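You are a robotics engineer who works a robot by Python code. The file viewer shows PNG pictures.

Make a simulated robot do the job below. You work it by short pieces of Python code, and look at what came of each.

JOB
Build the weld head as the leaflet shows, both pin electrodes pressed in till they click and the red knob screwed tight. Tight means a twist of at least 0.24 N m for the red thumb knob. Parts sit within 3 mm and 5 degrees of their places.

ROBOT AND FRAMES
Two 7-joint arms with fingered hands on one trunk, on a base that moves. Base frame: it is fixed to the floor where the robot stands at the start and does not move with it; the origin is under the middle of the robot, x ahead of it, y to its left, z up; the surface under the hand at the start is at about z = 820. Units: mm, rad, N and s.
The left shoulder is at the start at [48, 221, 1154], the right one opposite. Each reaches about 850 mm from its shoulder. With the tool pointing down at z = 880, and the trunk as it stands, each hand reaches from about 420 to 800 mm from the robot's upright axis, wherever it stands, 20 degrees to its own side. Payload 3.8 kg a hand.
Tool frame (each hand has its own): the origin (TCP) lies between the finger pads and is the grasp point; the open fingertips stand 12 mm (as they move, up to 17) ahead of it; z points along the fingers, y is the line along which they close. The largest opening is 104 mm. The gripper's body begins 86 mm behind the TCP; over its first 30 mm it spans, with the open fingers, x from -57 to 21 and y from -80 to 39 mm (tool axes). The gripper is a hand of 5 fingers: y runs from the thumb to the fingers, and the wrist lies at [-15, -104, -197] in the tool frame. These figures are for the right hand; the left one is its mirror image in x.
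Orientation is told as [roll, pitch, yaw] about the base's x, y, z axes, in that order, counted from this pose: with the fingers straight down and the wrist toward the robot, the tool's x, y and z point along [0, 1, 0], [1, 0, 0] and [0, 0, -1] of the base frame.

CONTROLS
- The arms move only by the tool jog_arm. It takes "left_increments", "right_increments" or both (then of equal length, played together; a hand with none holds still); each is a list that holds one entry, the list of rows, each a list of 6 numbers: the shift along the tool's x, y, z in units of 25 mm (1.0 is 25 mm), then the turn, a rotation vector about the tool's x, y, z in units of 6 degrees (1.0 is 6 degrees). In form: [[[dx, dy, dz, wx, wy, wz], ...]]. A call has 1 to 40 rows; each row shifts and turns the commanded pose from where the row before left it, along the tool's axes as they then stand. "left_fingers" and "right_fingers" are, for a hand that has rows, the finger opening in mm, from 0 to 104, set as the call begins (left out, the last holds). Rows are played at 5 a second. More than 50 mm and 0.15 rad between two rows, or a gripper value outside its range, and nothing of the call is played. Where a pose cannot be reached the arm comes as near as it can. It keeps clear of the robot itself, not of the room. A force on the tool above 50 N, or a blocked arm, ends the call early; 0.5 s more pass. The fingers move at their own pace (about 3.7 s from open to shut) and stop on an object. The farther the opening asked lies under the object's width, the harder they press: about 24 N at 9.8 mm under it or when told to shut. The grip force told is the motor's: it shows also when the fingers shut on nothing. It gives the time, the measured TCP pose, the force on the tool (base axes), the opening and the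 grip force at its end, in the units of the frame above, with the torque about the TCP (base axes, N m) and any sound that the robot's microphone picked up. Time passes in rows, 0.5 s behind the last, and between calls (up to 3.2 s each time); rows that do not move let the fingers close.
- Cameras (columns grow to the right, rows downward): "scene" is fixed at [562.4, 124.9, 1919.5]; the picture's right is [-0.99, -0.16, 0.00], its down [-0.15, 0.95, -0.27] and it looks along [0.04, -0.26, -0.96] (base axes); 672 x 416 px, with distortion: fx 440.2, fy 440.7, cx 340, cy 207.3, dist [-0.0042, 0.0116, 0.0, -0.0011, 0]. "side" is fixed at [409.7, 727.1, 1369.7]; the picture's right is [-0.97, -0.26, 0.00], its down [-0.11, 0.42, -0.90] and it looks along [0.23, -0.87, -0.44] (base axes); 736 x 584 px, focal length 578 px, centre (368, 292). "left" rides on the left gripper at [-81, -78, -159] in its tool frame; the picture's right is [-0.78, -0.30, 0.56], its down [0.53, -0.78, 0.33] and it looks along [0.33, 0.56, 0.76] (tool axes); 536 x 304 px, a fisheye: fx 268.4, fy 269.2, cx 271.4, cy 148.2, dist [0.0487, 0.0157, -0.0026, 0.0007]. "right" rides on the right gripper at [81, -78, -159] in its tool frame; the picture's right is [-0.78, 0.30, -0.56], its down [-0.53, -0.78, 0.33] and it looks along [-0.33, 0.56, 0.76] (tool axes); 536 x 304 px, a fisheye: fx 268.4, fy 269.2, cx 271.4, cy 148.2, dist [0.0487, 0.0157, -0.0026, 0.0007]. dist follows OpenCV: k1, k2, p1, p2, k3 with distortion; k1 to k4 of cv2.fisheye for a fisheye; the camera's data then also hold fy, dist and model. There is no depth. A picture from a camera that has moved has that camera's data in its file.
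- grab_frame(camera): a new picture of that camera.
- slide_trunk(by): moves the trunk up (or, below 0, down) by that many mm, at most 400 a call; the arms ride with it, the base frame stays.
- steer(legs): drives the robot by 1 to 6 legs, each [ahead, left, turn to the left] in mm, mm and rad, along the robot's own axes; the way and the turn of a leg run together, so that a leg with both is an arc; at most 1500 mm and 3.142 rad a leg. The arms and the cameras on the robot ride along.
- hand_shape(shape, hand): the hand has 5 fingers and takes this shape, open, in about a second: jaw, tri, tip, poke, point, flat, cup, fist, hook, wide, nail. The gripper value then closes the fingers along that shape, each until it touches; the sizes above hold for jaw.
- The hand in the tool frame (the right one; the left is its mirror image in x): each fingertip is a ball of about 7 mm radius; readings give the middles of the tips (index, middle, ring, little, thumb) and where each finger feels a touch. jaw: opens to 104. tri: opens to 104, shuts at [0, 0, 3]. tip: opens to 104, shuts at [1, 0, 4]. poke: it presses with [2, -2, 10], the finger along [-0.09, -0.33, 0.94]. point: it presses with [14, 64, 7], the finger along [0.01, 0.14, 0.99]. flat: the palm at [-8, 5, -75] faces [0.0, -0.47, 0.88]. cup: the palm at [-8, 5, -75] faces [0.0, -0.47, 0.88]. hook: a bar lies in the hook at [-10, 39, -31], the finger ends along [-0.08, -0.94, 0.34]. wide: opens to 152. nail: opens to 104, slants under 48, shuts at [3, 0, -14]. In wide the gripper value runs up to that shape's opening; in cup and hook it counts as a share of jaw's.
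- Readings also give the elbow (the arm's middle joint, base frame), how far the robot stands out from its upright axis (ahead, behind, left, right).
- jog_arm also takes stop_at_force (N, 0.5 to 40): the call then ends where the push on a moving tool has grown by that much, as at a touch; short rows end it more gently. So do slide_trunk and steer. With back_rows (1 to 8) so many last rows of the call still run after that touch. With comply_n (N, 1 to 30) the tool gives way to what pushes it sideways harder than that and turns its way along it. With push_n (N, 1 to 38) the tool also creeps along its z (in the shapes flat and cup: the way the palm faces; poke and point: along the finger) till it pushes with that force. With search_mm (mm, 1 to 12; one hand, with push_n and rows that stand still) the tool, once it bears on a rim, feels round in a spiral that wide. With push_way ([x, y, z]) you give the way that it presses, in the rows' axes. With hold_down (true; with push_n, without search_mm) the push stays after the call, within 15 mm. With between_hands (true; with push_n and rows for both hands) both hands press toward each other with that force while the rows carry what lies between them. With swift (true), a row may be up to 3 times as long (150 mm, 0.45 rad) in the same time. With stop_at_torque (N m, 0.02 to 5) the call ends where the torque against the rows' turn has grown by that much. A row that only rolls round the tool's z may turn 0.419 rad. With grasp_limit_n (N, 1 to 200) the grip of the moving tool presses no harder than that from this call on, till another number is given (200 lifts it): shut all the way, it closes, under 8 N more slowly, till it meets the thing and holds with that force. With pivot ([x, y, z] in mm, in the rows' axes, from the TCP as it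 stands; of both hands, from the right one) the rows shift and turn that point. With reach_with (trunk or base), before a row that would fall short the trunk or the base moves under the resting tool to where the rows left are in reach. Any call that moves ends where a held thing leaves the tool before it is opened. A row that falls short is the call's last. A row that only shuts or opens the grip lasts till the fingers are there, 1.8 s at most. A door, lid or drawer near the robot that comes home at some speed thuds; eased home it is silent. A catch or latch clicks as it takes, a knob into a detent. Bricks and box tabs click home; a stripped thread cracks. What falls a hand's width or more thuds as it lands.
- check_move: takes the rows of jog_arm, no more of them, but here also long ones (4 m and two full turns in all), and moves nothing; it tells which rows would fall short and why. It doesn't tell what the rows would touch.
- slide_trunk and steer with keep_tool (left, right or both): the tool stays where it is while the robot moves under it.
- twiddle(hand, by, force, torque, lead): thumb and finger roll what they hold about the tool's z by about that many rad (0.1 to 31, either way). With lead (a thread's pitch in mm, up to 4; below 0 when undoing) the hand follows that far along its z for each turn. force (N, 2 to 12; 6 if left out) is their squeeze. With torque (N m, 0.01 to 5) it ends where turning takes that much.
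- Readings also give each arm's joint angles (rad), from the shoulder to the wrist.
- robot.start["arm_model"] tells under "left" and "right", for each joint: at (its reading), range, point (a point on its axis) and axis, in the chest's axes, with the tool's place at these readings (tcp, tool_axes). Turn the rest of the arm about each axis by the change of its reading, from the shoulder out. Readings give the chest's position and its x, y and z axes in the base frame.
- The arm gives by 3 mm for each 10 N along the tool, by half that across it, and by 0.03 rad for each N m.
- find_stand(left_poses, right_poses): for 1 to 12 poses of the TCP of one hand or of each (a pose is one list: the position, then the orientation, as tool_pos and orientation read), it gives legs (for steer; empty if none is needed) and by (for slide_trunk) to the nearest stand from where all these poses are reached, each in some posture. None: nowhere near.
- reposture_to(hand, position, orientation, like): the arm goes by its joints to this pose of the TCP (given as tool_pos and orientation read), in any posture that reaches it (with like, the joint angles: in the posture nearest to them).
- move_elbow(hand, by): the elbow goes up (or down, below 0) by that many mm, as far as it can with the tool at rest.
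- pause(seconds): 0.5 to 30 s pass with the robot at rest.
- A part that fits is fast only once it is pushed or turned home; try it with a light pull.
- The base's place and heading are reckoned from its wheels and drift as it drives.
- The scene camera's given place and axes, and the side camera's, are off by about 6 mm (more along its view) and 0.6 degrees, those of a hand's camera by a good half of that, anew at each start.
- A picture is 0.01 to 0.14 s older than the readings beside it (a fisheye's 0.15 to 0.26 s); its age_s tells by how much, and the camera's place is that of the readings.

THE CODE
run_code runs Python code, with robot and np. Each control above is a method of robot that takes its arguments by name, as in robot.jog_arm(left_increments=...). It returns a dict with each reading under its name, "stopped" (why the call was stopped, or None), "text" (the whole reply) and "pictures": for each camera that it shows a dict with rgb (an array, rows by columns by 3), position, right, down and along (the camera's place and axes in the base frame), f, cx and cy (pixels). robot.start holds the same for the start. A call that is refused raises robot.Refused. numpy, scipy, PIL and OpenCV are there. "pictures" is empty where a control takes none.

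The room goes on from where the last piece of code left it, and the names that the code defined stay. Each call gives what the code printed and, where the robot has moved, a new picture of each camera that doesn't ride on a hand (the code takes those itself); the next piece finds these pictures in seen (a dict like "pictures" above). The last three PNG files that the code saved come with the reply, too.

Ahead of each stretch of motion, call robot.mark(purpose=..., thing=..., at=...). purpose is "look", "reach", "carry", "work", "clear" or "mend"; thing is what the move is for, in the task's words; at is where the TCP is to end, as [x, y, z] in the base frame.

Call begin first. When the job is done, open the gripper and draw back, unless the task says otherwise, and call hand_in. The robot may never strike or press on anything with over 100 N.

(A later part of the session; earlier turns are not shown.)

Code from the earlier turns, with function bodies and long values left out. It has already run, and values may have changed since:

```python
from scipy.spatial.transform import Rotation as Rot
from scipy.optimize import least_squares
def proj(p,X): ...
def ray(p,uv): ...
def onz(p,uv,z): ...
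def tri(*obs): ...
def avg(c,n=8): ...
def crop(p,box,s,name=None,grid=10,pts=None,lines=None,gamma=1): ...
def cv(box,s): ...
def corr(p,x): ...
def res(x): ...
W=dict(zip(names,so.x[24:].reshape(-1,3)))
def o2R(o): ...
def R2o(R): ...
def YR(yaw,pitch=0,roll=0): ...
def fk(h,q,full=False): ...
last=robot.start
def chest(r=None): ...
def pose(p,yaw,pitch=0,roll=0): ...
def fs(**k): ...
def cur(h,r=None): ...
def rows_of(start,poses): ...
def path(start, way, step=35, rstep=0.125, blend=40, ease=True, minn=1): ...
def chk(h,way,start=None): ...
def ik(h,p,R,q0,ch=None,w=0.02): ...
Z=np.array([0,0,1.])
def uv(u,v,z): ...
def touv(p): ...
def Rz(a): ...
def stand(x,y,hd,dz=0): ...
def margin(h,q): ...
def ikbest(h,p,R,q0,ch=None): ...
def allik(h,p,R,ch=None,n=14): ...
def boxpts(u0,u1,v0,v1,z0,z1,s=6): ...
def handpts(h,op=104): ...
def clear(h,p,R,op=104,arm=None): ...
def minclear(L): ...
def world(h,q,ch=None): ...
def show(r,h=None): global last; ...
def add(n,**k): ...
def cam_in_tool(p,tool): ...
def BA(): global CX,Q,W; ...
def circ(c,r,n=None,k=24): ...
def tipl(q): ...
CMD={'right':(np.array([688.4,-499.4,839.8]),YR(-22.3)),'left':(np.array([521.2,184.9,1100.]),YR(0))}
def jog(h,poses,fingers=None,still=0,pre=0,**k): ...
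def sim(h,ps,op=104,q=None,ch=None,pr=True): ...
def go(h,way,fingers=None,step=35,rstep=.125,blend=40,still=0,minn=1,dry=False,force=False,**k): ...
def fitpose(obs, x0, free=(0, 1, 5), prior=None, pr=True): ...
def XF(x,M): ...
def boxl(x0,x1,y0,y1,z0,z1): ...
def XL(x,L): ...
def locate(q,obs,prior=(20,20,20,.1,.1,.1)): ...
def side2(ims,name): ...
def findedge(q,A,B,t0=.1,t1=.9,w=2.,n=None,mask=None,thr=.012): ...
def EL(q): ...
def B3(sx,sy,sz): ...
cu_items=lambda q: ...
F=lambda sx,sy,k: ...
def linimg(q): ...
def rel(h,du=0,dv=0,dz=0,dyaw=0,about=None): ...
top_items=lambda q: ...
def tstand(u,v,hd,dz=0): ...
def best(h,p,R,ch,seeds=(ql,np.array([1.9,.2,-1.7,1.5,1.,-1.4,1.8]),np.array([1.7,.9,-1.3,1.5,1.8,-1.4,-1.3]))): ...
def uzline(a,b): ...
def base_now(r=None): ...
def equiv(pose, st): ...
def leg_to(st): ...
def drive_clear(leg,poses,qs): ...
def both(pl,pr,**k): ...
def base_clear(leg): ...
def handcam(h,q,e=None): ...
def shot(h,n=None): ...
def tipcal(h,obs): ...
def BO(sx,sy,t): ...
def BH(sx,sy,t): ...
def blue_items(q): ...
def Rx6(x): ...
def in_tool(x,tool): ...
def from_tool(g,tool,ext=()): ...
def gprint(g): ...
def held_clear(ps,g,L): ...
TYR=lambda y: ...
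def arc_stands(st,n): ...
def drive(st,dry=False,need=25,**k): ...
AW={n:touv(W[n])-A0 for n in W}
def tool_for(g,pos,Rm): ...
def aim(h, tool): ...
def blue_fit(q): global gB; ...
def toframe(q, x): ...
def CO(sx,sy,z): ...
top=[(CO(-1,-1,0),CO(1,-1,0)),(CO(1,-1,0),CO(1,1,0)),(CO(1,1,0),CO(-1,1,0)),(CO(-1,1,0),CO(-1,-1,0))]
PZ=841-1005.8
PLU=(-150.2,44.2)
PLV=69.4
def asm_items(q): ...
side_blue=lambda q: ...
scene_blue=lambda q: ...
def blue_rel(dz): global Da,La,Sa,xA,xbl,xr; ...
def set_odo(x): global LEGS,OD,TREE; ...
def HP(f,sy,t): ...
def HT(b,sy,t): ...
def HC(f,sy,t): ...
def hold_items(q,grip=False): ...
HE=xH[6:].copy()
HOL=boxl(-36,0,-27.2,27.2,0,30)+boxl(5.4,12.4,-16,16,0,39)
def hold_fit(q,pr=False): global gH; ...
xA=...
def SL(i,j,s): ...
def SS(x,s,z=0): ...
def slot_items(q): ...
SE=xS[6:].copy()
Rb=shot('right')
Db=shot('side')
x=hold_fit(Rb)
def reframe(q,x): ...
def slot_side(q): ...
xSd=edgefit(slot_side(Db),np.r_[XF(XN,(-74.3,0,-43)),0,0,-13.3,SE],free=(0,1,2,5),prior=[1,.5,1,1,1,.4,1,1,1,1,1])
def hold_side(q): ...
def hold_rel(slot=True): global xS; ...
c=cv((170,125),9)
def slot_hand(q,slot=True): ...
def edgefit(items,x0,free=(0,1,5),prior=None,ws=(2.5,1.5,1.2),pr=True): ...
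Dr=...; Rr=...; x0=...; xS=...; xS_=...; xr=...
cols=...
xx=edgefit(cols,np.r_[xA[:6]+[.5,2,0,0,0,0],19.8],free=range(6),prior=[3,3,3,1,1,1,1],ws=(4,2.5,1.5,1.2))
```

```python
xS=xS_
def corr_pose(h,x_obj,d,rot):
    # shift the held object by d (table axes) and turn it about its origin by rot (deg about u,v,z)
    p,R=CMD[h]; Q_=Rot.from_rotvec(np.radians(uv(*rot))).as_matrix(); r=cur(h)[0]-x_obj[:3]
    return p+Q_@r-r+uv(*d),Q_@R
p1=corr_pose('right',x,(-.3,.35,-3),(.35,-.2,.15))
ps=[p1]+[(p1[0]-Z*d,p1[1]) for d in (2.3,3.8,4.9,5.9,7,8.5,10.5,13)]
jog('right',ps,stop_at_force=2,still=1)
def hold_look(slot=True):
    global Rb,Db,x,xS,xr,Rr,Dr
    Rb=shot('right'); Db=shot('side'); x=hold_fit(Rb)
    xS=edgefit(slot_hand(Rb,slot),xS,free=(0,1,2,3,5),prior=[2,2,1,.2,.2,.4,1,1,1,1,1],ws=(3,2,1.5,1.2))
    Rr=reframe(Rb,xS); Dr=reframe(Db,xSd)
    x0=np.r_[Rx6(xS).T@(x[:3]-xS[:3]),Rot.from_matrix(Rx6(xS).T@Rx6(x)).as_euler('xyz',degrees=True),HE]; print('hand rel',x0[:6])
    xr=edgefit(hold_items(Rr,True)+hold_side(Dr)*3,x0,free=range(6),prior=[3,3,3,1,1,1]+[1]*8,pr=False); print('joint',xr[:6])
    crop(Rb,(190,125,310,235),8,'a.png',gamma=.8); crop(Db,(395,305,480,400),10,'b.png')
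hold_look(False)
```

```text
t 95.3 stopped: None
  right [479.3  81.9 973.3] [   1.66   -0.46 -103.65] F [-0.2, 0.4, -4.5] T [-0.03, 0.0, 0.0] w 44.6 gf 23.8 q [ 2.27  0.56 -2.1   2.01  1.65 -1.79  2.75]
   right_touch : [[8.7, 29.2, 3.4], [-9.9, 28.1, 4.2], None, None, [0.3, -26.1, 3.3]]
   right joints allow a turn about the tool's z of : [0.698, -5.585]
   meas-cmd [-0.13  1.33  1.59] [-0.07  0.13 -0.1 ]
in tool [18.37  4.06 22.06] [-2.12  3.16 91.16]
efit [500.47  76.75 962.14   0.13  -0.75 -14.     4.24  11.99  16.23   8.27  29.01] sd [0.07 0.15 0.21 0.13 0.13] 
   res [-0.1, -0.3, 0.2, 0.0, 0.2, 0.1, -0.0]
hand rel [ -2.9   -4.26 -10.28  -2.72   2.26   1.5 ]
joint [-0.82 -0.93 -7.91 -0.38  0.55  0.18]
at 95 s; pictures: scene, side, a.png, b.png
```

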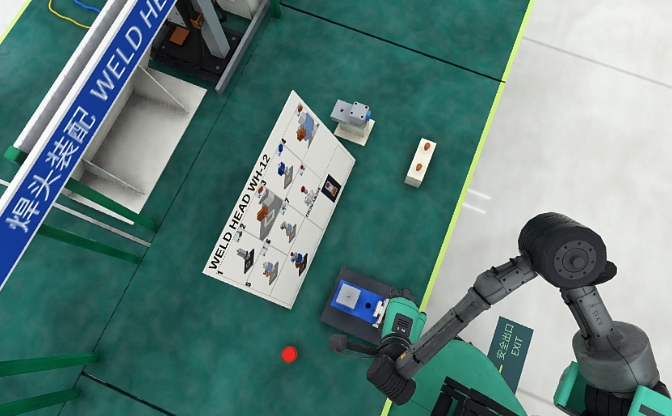

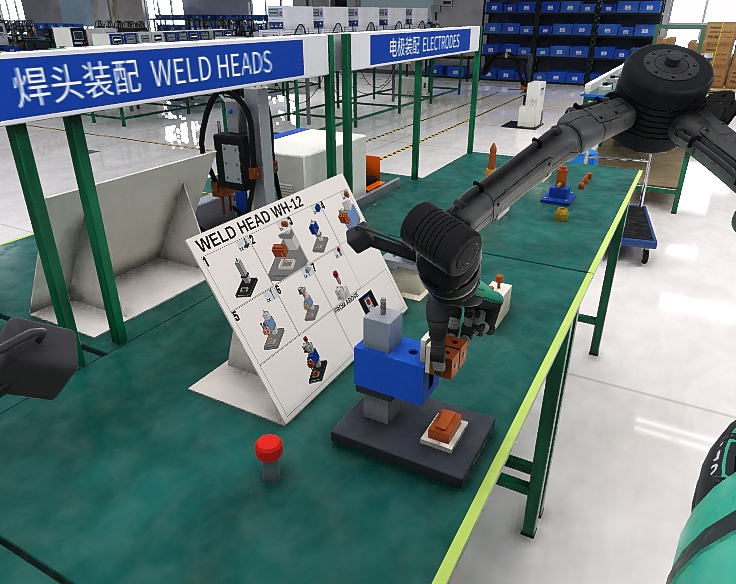

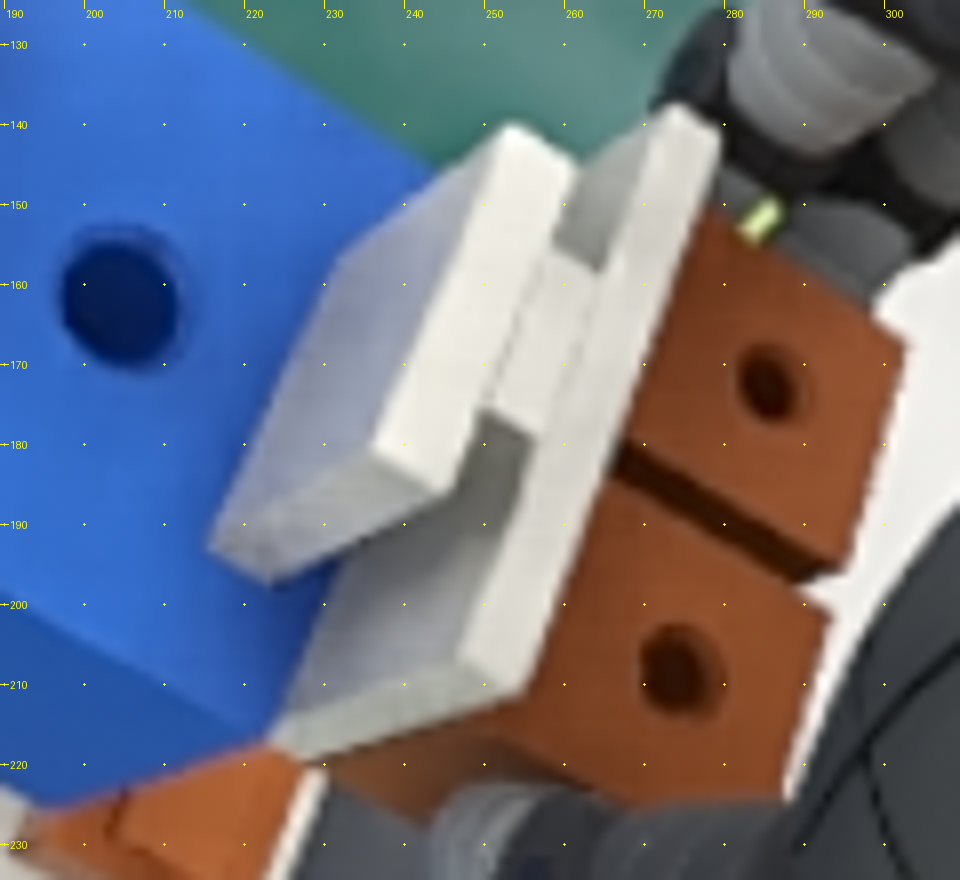

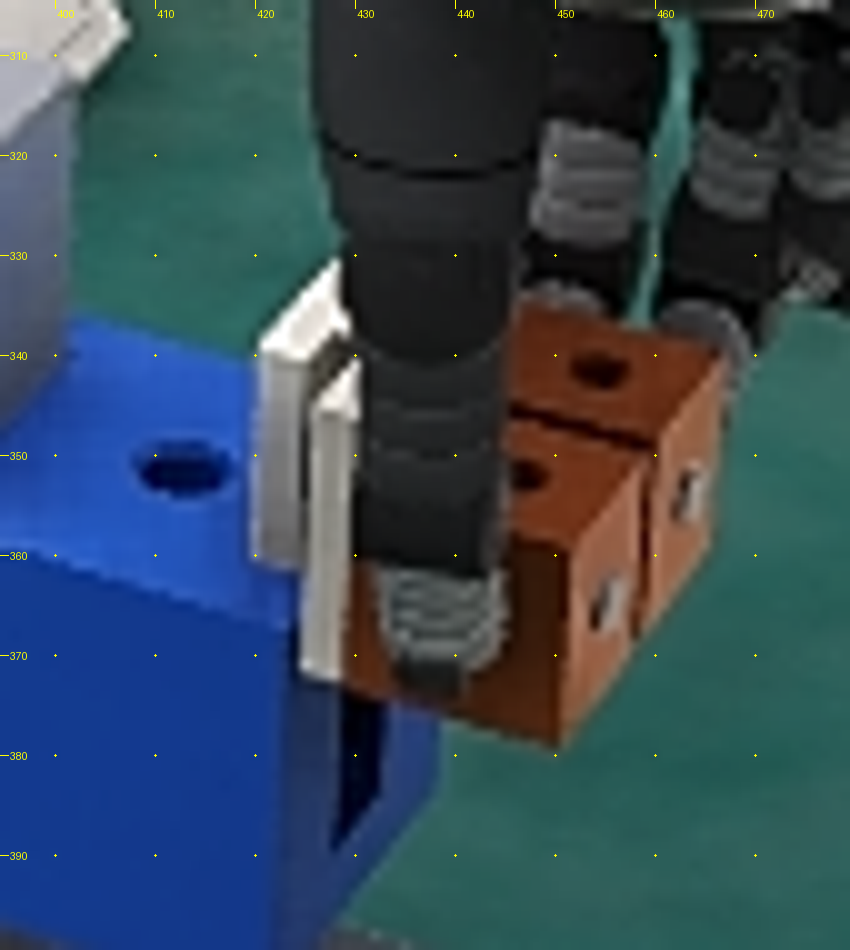

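```python
p1=CMD['right']
ps=[(p1[0]-Z*d,p1[1]) for d in list(np.arange(4.5,28,4.5))+[30,32,34,36,38,40,42,44]]
jog('right',ps,stop_at_force=5)
Rb=shot('right'); Db=shot('side')
crop(Rb,(190,125,310,235),8,'a.png',gamma=.8); crop(Db,(395,325,480,420),10,'b.png')
```

```text
t 98.8 stopped: stopped in row 14 (right hand): the force on the tool changed by as much as was asked; the commanded pose now lies on the row's line, as far along as the tool got
  right [478.4  82.5 931.1] [   1.78   -0.34 -103.71] F [-1.0, -0.3, -1.9] T [0.02, 0.01, -0.06] w 44.0 gf 24.0 q [ 2.18  0.54 -2.14  2.01  1.58 -1.74  2.81]
   right_touch : [[9.7, 27.9, 3.7], [-9.0, 28.0, 3.3], None, None, [-0.4, -25.8, 2.8]]
   right joints allow a turn about the tool's z of : [0.524, -5.585]
   stopped in row 14 (right hand) : the force on the tool changed by as much as was asked; the commanded pose now lies on the row's line, as far along as the tool got
   meas-cmd [0. 0. 0.] [0. 0. 0.]
at 99 s; pictures: scene, side, a.png, b.png
```

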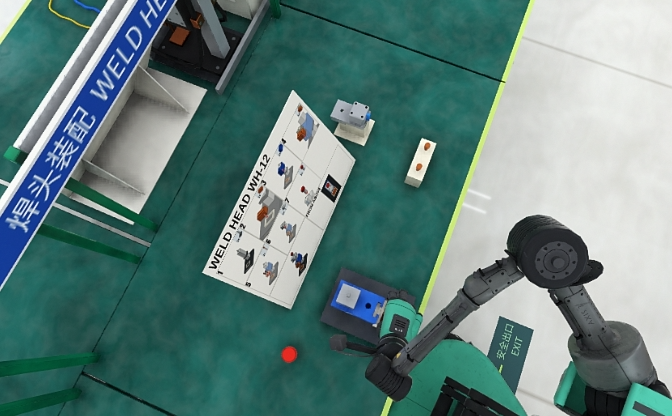

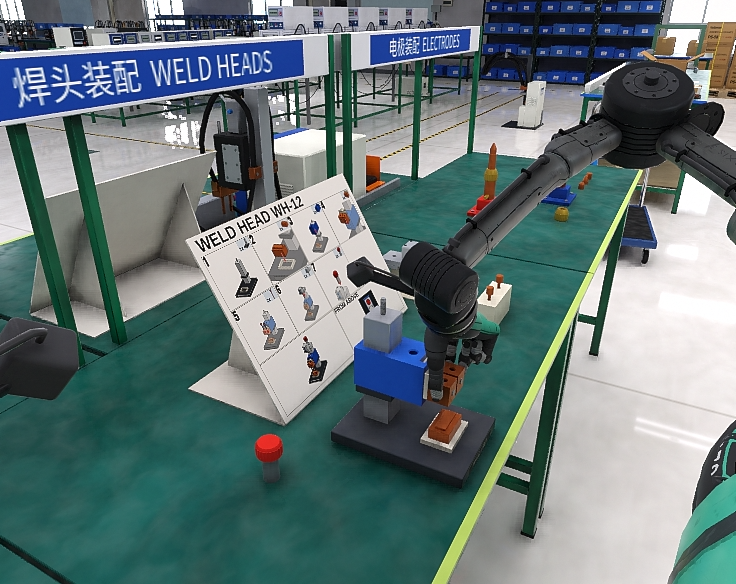

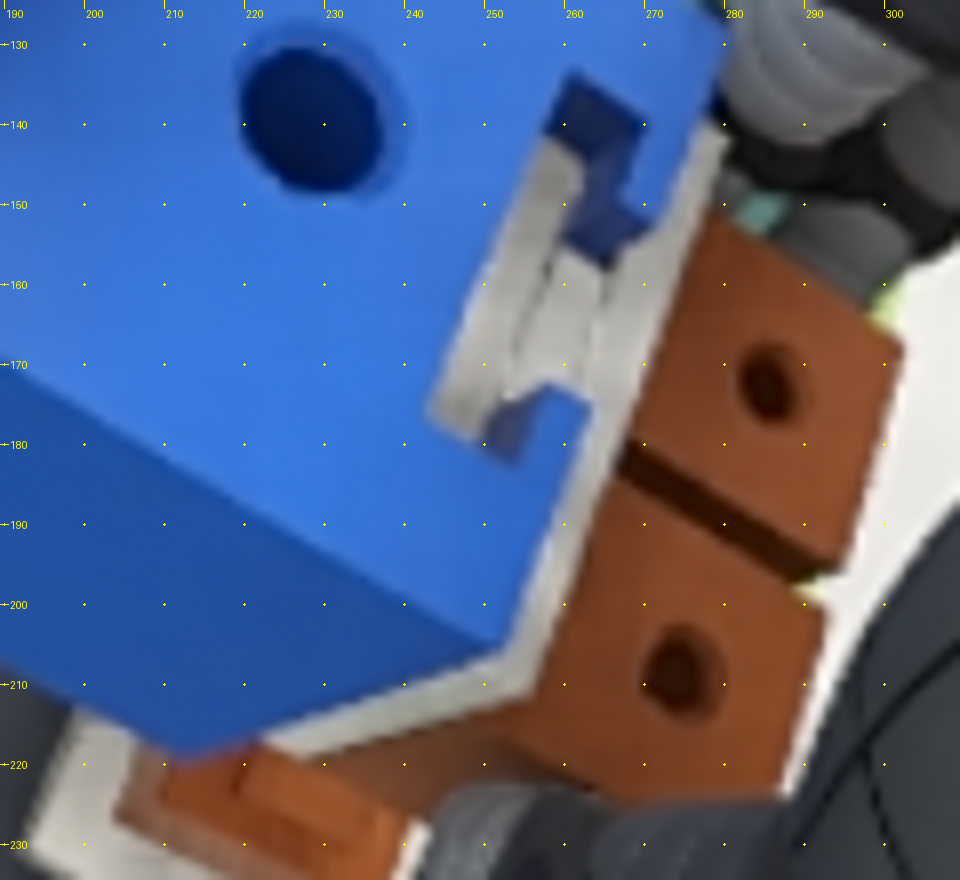

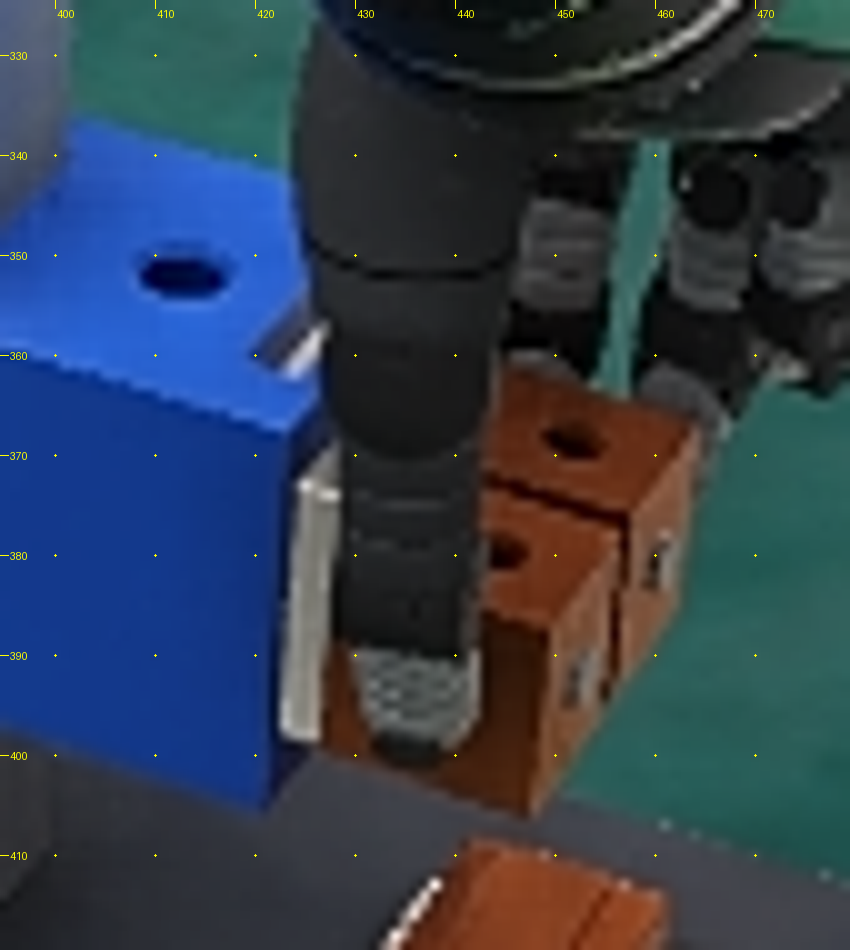

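```python
xA=np.r_[XF(xS[:6],(74.3,-.4,43.5)),0,0,-13.7]; set_odo(xA); print(touv(xA[:3]))
PIN=[OD(W['pin1']),OD(W['pin2'])]; PY=-55
robot.mark(purpose='clear',thing='electrode holder',at=[470,84,990])
jog('right',[],fingers=68,still=1)
if last['right_grip_width']>60:
    p,R=CMD['right']
    robot.mark(purpose='reach',thing='first pin electrode',at=[float(k) for k in PIN[0]])
    way=[(p+uv(-14,0,62),R),(p+uv(-14,-90,72),TYR(-82)),(PIN[0]+uv(-8,40,62),TYR(PY)),(PIN[0]+Z*32,TYR(PY))]
    ps=path(CMD['right'],way,step=32,blend=25); sim('right',ps,60)
    r=go('right',way,step=32,blend=25,still=2)
    Rb=shot('right'); Db=shot('side'); Sb=shot('scene')
    crop(Rb,(180,100,340,290),6,'a.png',gamma=.8,pts=OD([W[n] for n in W if n[:2] in('rk','pi')])); crop(Db,(345,290,480,450),7,'b.png')
```

```text
[ 543.43  187.48 1006.61]
t 100.3 stopped: None
  right [479.3  84.3 931.6] [   1.78   -0.4  -103.65] F [0.0, -0.1, -0.4] T [0.01, -0.02, 0.0] w 70.2 gf 0.1 q [ 2.18  0.53 -2.14  2.01  1.58 -1.74  2.81]
   left_mean force : [0.02, -0.01, -0.23]
   right_mean force : [-0.9, -0.18, -0.33]
   right joints allow a turn about the tool's z of : [0.524, -5.585]
   meas-cmd [0.9 1.8 0.5] [-0.06  0.01  0.06]
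sim 16 rows {'leaflet': 166, 'column': 63, 'cyl': 118, 'pins': 17, 'knob': 191, 'sign': 486, 'blue': 13, 'table': 100} err 0.0 q [ 2.42  1.37 -2.43  1.66  1.07 -1.14  1.26]
t 104.0 stopped: None
  right [ 443.  -285.7  936.2] [  0.06  -0.17 -68.07] F [-0.1, 0.6, 0.6] T [-0.05, 0.02, 0.04] w 70.1 gf 0.1 q [ 2.17  1.42 -2.14  1.67  1.02 -1.18  1.23]
   left_mean force : [-0.22, 0.24, -0.24]
   right_mean force : [0.54, -0.02, -0.28]
   right joints allow a turn about the tool's z of : [1.92, -2.094]
   meas-cmd [-0.81  0.   -1.28] [-0.14 -0.12  0.13]
at 104 s; pictures: scene, side, a.png, b.png
```

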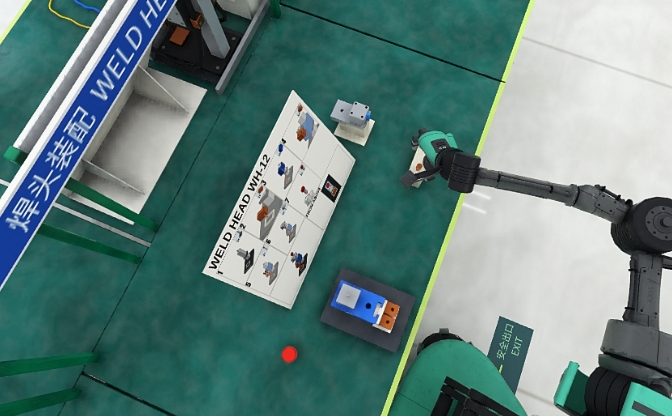

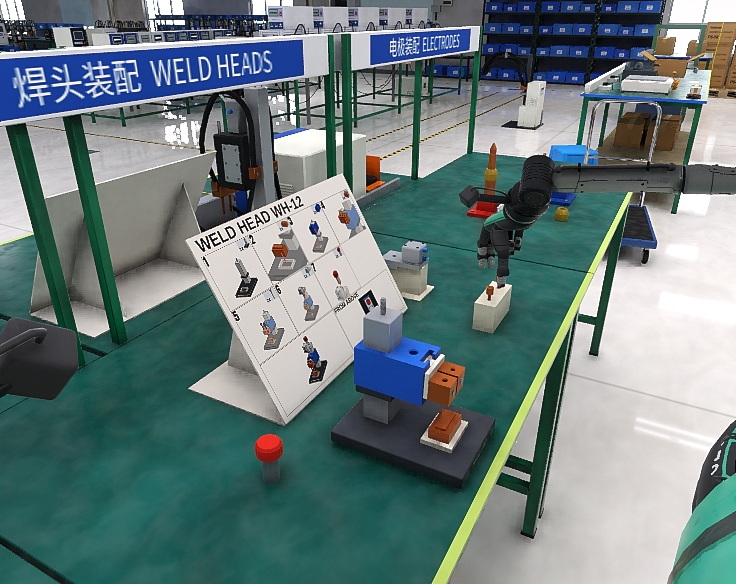

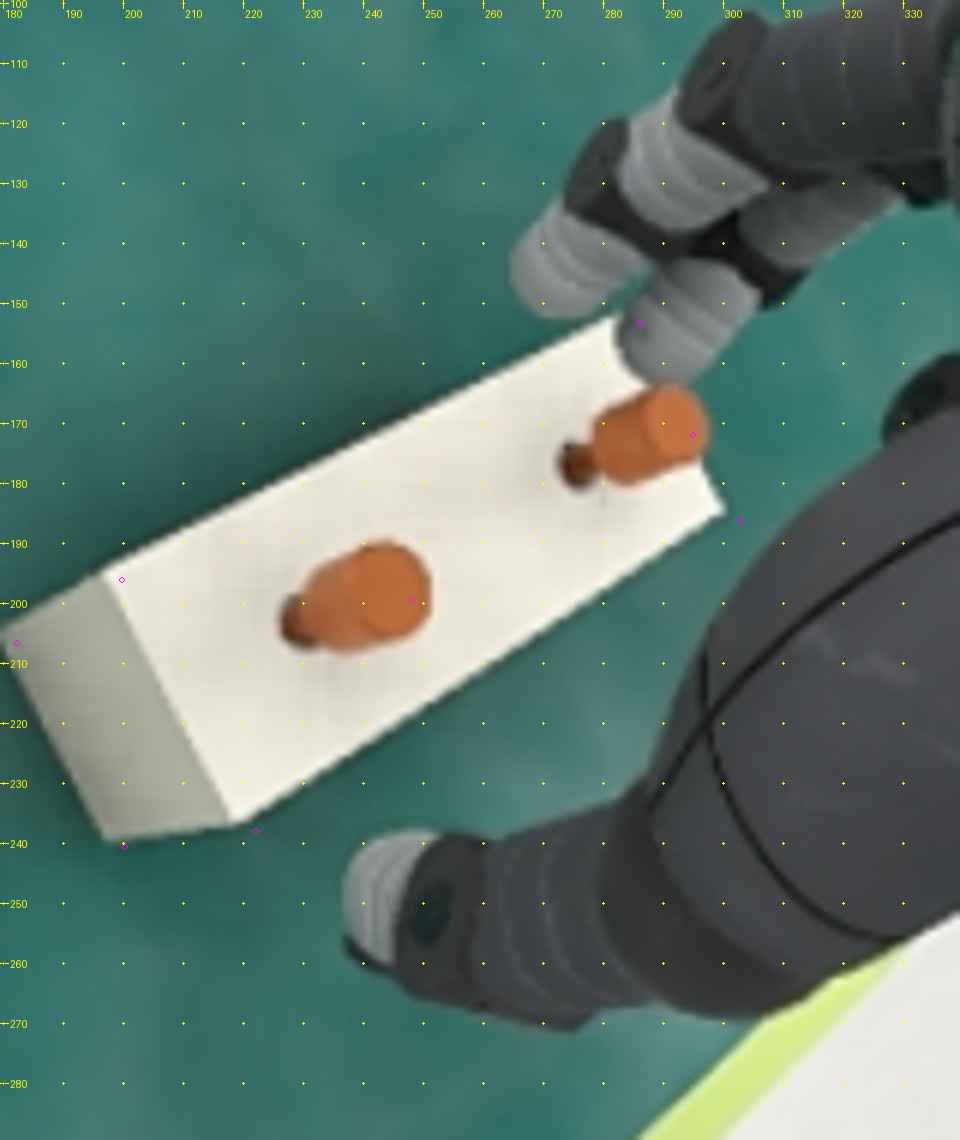

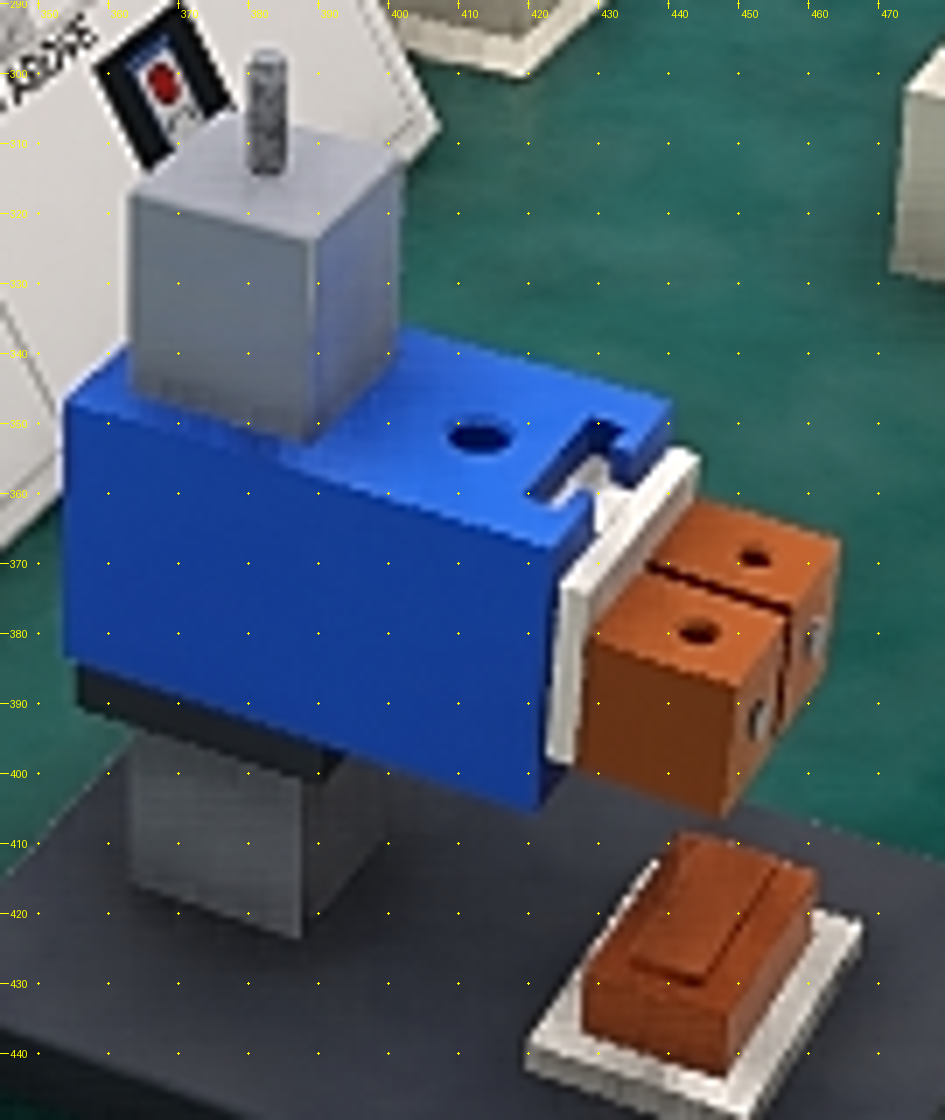

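```python
c=cv((180,100),6)
RK0=np.mean([W[n] for n in ('rk_FL','rk_NL','rk_NR','rk_FR')],0); RK={n:touv(W[n]-RK0) for n in W if n[:2] in('rk','pi')}
xR=fitpose([(Rb,RK[n],c(*u)) for n,u in dict(rk_FL=(100,571),rk_NL=(234,824),rk_NR=(727,512),rk_NLb=(106,843),rk_FLb=(-3,627)).items()],np.r_[OD(RK0),0,0,-13.7],free=range(6),prior=[9,9,2,.3,.3,2])
def ring(q,rf,zf,a0=0,a1=360,n=12):
    an=np.radians(np.linspace(a0,a1,n+1)); k=1/np.cos((an[1]-an[0])/2)
    F=lambda a:(lambda e:(k*rf(e)*np.cos(a),k*rf(e)*np.sin(a),zf(e)))
    return [(q,F(a),F(b),.35,.65) for a,b in zip(an[:-1],an[1:])]
def view_az(q,x): d=Rx6(x).T@(q['position']-x[:3]); return np.degrees(np.arctan2(d[1],d[0]))
def sides(q,x,rf,z0,z1,t=(.1,.9),which=(-1,1)):
    d=Rx6(x).T@(q['position']-x[:3]); a=np.arctan2(d[1],d[0]); b=np.arccos(min(1,rf(x[6:])/np.hypot(d[0],d[1])))
    F=lambda a,zf:(lambda e:(rf(e)*np.cos(a),rf(e)*np.sin(a),zf(e)))
    return [(q,F(a+s*b,z0),F(a+s*b,z1))+tuple(t) for s in which]
def head_items(q,x):
    a=view_az(q,x)
    return ring(q,lambda e:e[0],lambda e:0,a+90,a+270,8)+sides(q,x,lambda e:e[0],lambda e:0,lambda e:-e[1])+ring(q,lambda e:e[0],lambda e:-e[1],a+35,a+85,3)+ring(q,lambda e:e[0],lambda e:-e[1],a-85,a-35,3)
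XP=[];ll=[]
for n in ('pin1','pin2'):
    x0=np.r_[XF(xR,RK[n]),0,0,0,6.8,14]; print(x0)
    XP.append(edgefit(head_items(Rb,x0),x0,free=(0,1,6,7),prior=[3,3,1,1,1,1,1,3])); ll+=EL(Rb)
print('holes',onz(Rb,[c(305,622),c(577,467)],xR[2]))
crop(Rb,(215,150,310,220),12,'a.png',gamma=.8,lines=ll)
print(touv(XP[0][:3]-PIN[0]))
```

```text
fit [ 439.78 -313.49  879.08    0.02   -0.17  -13.6 ] sd [0.21 0.32 0.71 0.2  0.25 0.18] res [-0.1 -0.2  0.1 -0.   0.1  0.1 -0.  -0.6 -0.   1.2]
[ 446.96 -283.75  906.14    0.      0.      0.      6.8    14.  ]
efit [ 447.23 -283.67  906.14    0.      0.      0.      6.67   13.6 ] sd [0.07 0.12 0.07 0.54] 
   res [-0.0, -0.1, 0.0, -0.0, -0.1, -0.0, 0.2, 0.0, -0.1, 0.0, -0.1, 0.1, 0.1, -0.0, 0.1, -0.0]
[ 432.61 -342.11  906.14    0.      0.      0.      6.8    14.  ]
efit [ 433.02 -341.89  906.14    0.      0.      0.      6.61   13.85] sd [0.09 0.17 0.09 0.45] 
   res [0.2, 0.1, -0.1, -0.1, -0.1, 0.0, 0.4, 0.5, -0.2, 0.0, -0.1, -0.0, 0.1, -0.1, -0.0, 0.2]
holes [[ 447.1  -284.19  879.08]
 [ 433.07 -341.99  879.08]]
[2.87 2.77 0.66]
at 104 s; pictures: a.png
```

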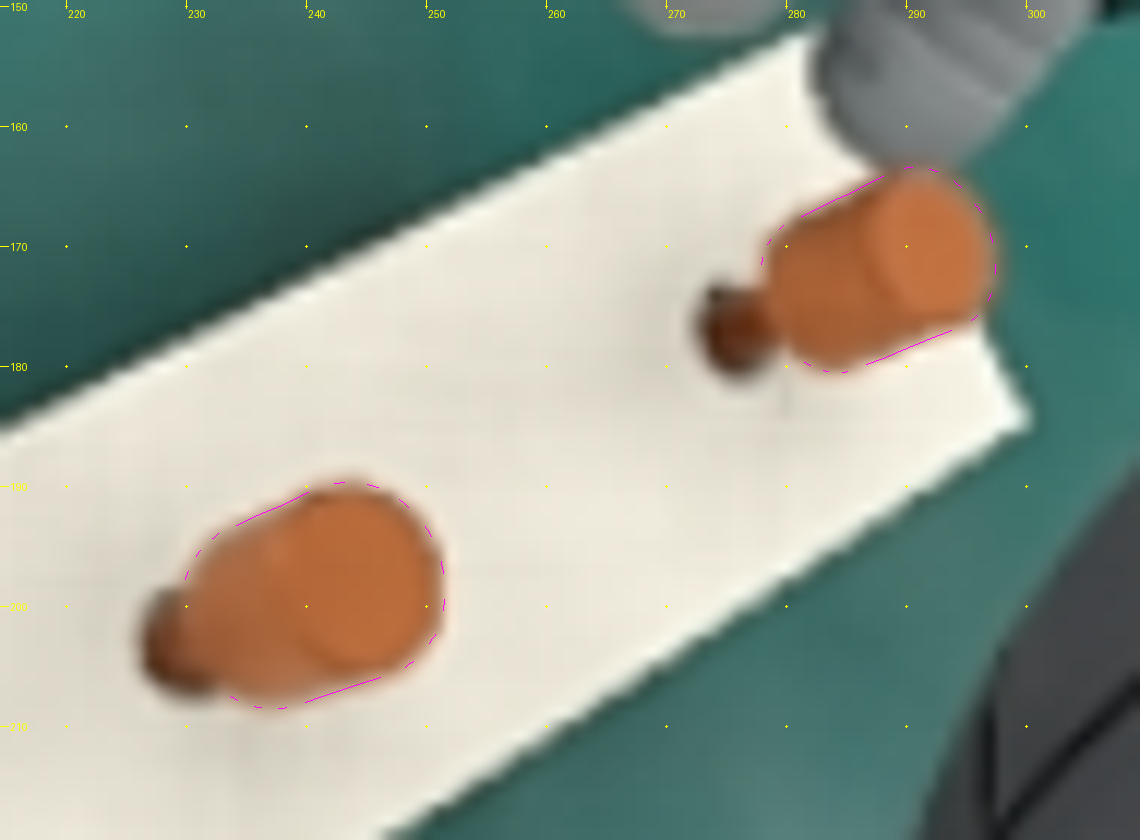

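```python
RP=TYR(PY)
def grab_pin(P):
    G=P-Z*3-RP@np.array([-.2,1.2,0]); off=(CMD['right'][0]-cur('right')[0])*.6
    go('right',[(G+off+Z*20,RP),(G+off,RP)],fingers=28,step=11,blend=6,still=1)
    q=shot('right'); x0=np.r_[P,0,0,0,6.65,13.7]
    x=edgefit(head_items(q,x0),x0,free=(0,1),prior=[3,3,1,1,1,1,1,3]); print('pin in tool',q['tool'][1].T@(x[:3]-q['tool'][0]),last['right_fingertips'])
    crop(q,(225,150,315,240),10,'a.png',gamma=.8,lines=EL(q)+tipl(q)); return x
xp=grab_pin(XP[0][:3])
```

```text
t 105.4 stopped: None
  right [ 449.5 -281.5  904.5] [ -0.06  -0.17 -68.07] F [0.2, -0.9, 0.8] T [-0.01, 0.0, 0.02] w 27.0 gf 0.1 q [ 2.1   1.39 -2.15  1.66  0.98 -1.12  1.3 ]
   right joints allow a turn about the tool's z of : [1.92, -2.094]
   meas-cmd [2.05 0.98 0.59] [-0.18 -0.01  0.13]
efit [ 447.51 -284.54  906.14    0.      0.      0.      6.65   13.7 ] sd [0.06 0.09] 
   res [0.1, -0.0, 0.3, 0.3, 0.1, 0.0, 0.3, -0.2, 0.0, 0.1, 0.2, 0.2, 0.3, 0.2, 0.3, 0.5]
pin in tool [-2.98  2.08 -1.63] [[9.6, 21.6, 4.3], [-9.2, 21.4, 3.3], [-24.8, -6.9, -56.6], [-36.9, -7.6, -61.7], [-0.8, -21.4, 3.5]]
at 105 s; pictures: scene, side, a.png
```

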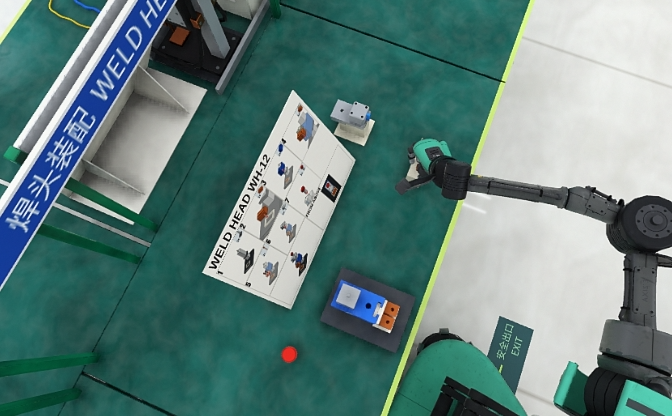

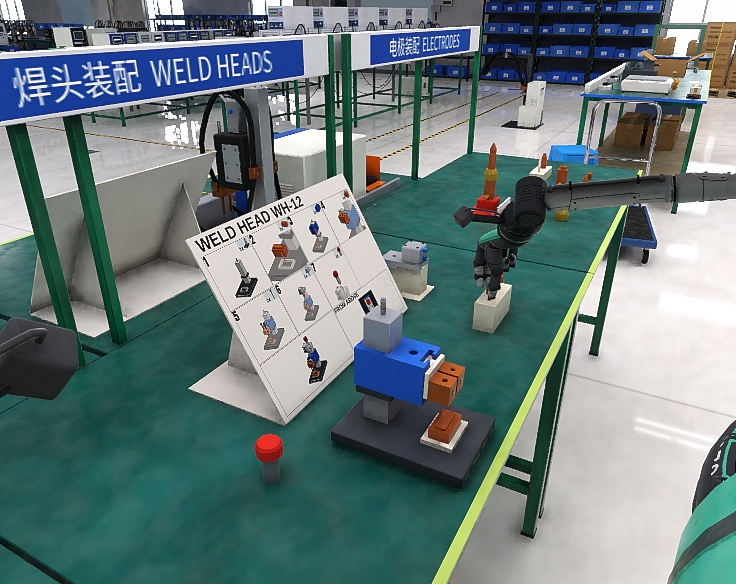

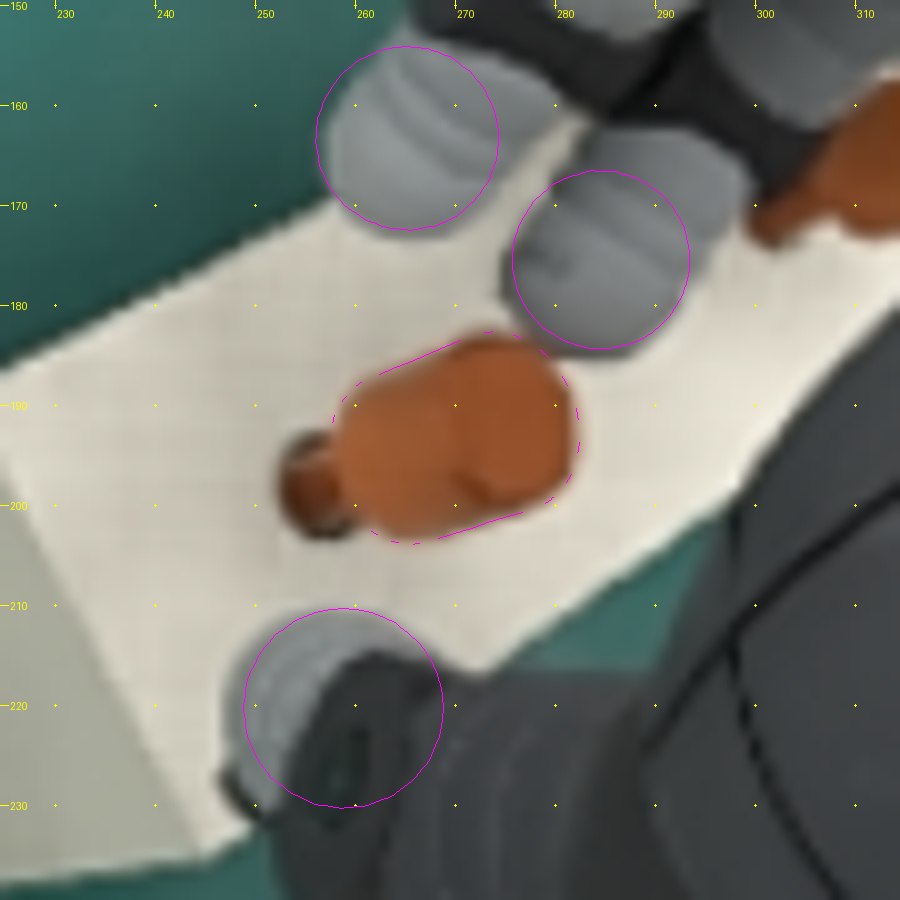

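```python
def tool_shift(h,d): p,R=CMD[h]; return p+R@np.array(d,float),R
jog('right',[tool_shift('right',(-2.6,.7,1.2))],fingers=0,still=5,grasp_limit_n=15)
print(last['right_fingertips'])
q=shot('right'); crop(q,(225,150,315,240),10,'a.png',gamma=.8)
```

```text
t 107.0 stopped: None
  right [ 447.2 -283.7  903.9] [ -0.06  -0.17 -68.07] F [0.4, -0.1, -0.2] T [-0.02, 0.01, 0.0] w 4.8 gf 11.1 q [ 2.09  1.4  -2.15  1.66  0.98 -1.11  1.3 ]
   left_mean force : [0.14, -0.02, -0.05]
   right_mean force : [-0.07, -0.1, 0.38]
   right_touch : [[4.3, 6.2, 4.1], [-6.9, 8.1, 4.0], None, None, [-0.1, -4.1, 2.5]]
   right joints allow a turn about the tool's z of : [1.92, -2.094]
   meas-cmd [1.9  0.39 1.19] [-0.18 -0.01  0.13]
[[9.3, 8.6, 3.4], [-7.8, 12.2, 3.8], [-25.1, -7.1, -57.7], [-36.0, -8.1, -64.4], [0.4, -9.6, 3.1]]
at 107 s; pictures: scene, side, a.png
```

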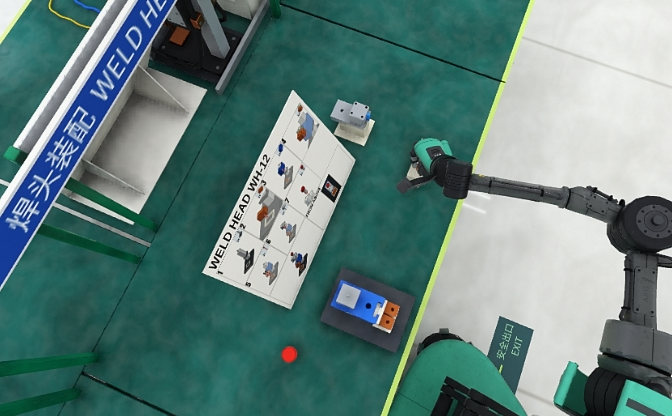

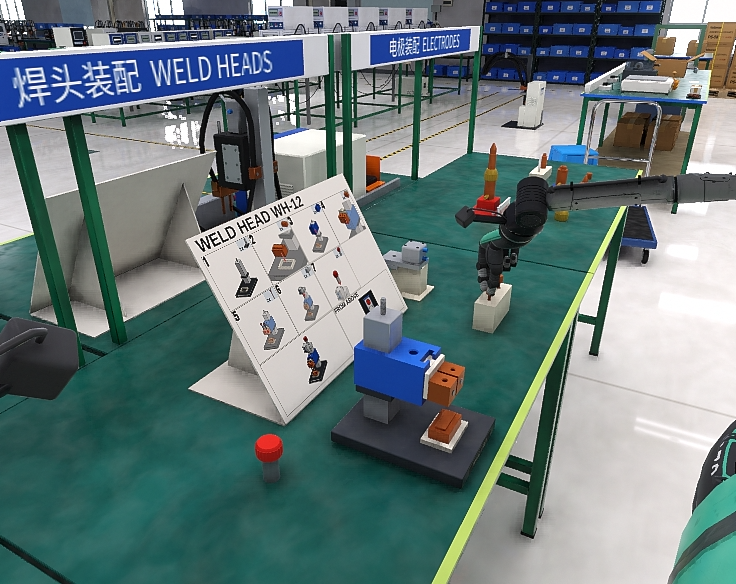

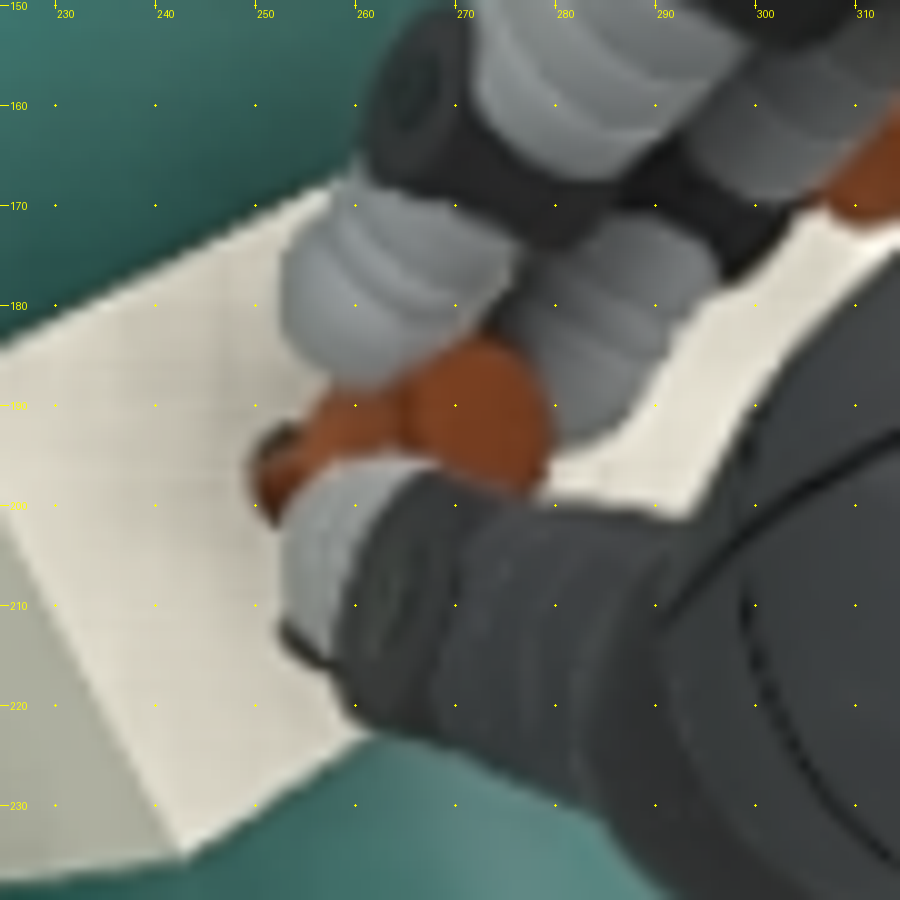

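```python
HOLE=[XF(xS[:6],(-23.6,s*14.5,-20.3)) for s in (-1,1)]; print(HOLE)
robot.mark(purpose='carry',thing='first pin electrode',at=[float(k) for k in HOLE[0]+Z*12])
go('right',[rel('right',0,0,75)],step=10,still=1)
Rb=shot('right'); Db=shot('side')
crop(Rb,(200,150,300,240),10,'a.png',gamma=.8); crop(Db,(460,230,530,320),10,'b.png')
print(last['right_fingertips'])
```

```text
[array([474.33,  68.37, 941.5 ]), array([481.35,  96.5 , 941.57])]
t 109.3 stopped: None
  right [ 446.5 -283.4  977.1] [  0.06  -0.17 -68.07] F [0.0, 0.7, -1.0] T [0.02, 0.03, -0.02] w 4.9 gf 15.3 q [ 2.18  1.42 -2.03  1.67  1.05 -1.28  1.17]
   right_touch : [[4.0, 5.4, 3.0], [-6.5, 8.1, 4.5], None, None, [-1.1, -4.5, 3.1]]
   right joints allow a turn about the tool's z of : [1.92, -2.094]
   meas-cmd [ 1.2   0.69 -0.61] [-0.14 -0.12  0.13]
[[8.9, 6.5, 2.9], [-7.8, 12.2, 3.8], [-25.1, -4.0, -65.9], [-37.3, -6.1, -70.0], [0.4, -9.6, 3.1]]
at 109 s; pictures: scene, side, a.png, b.png
```

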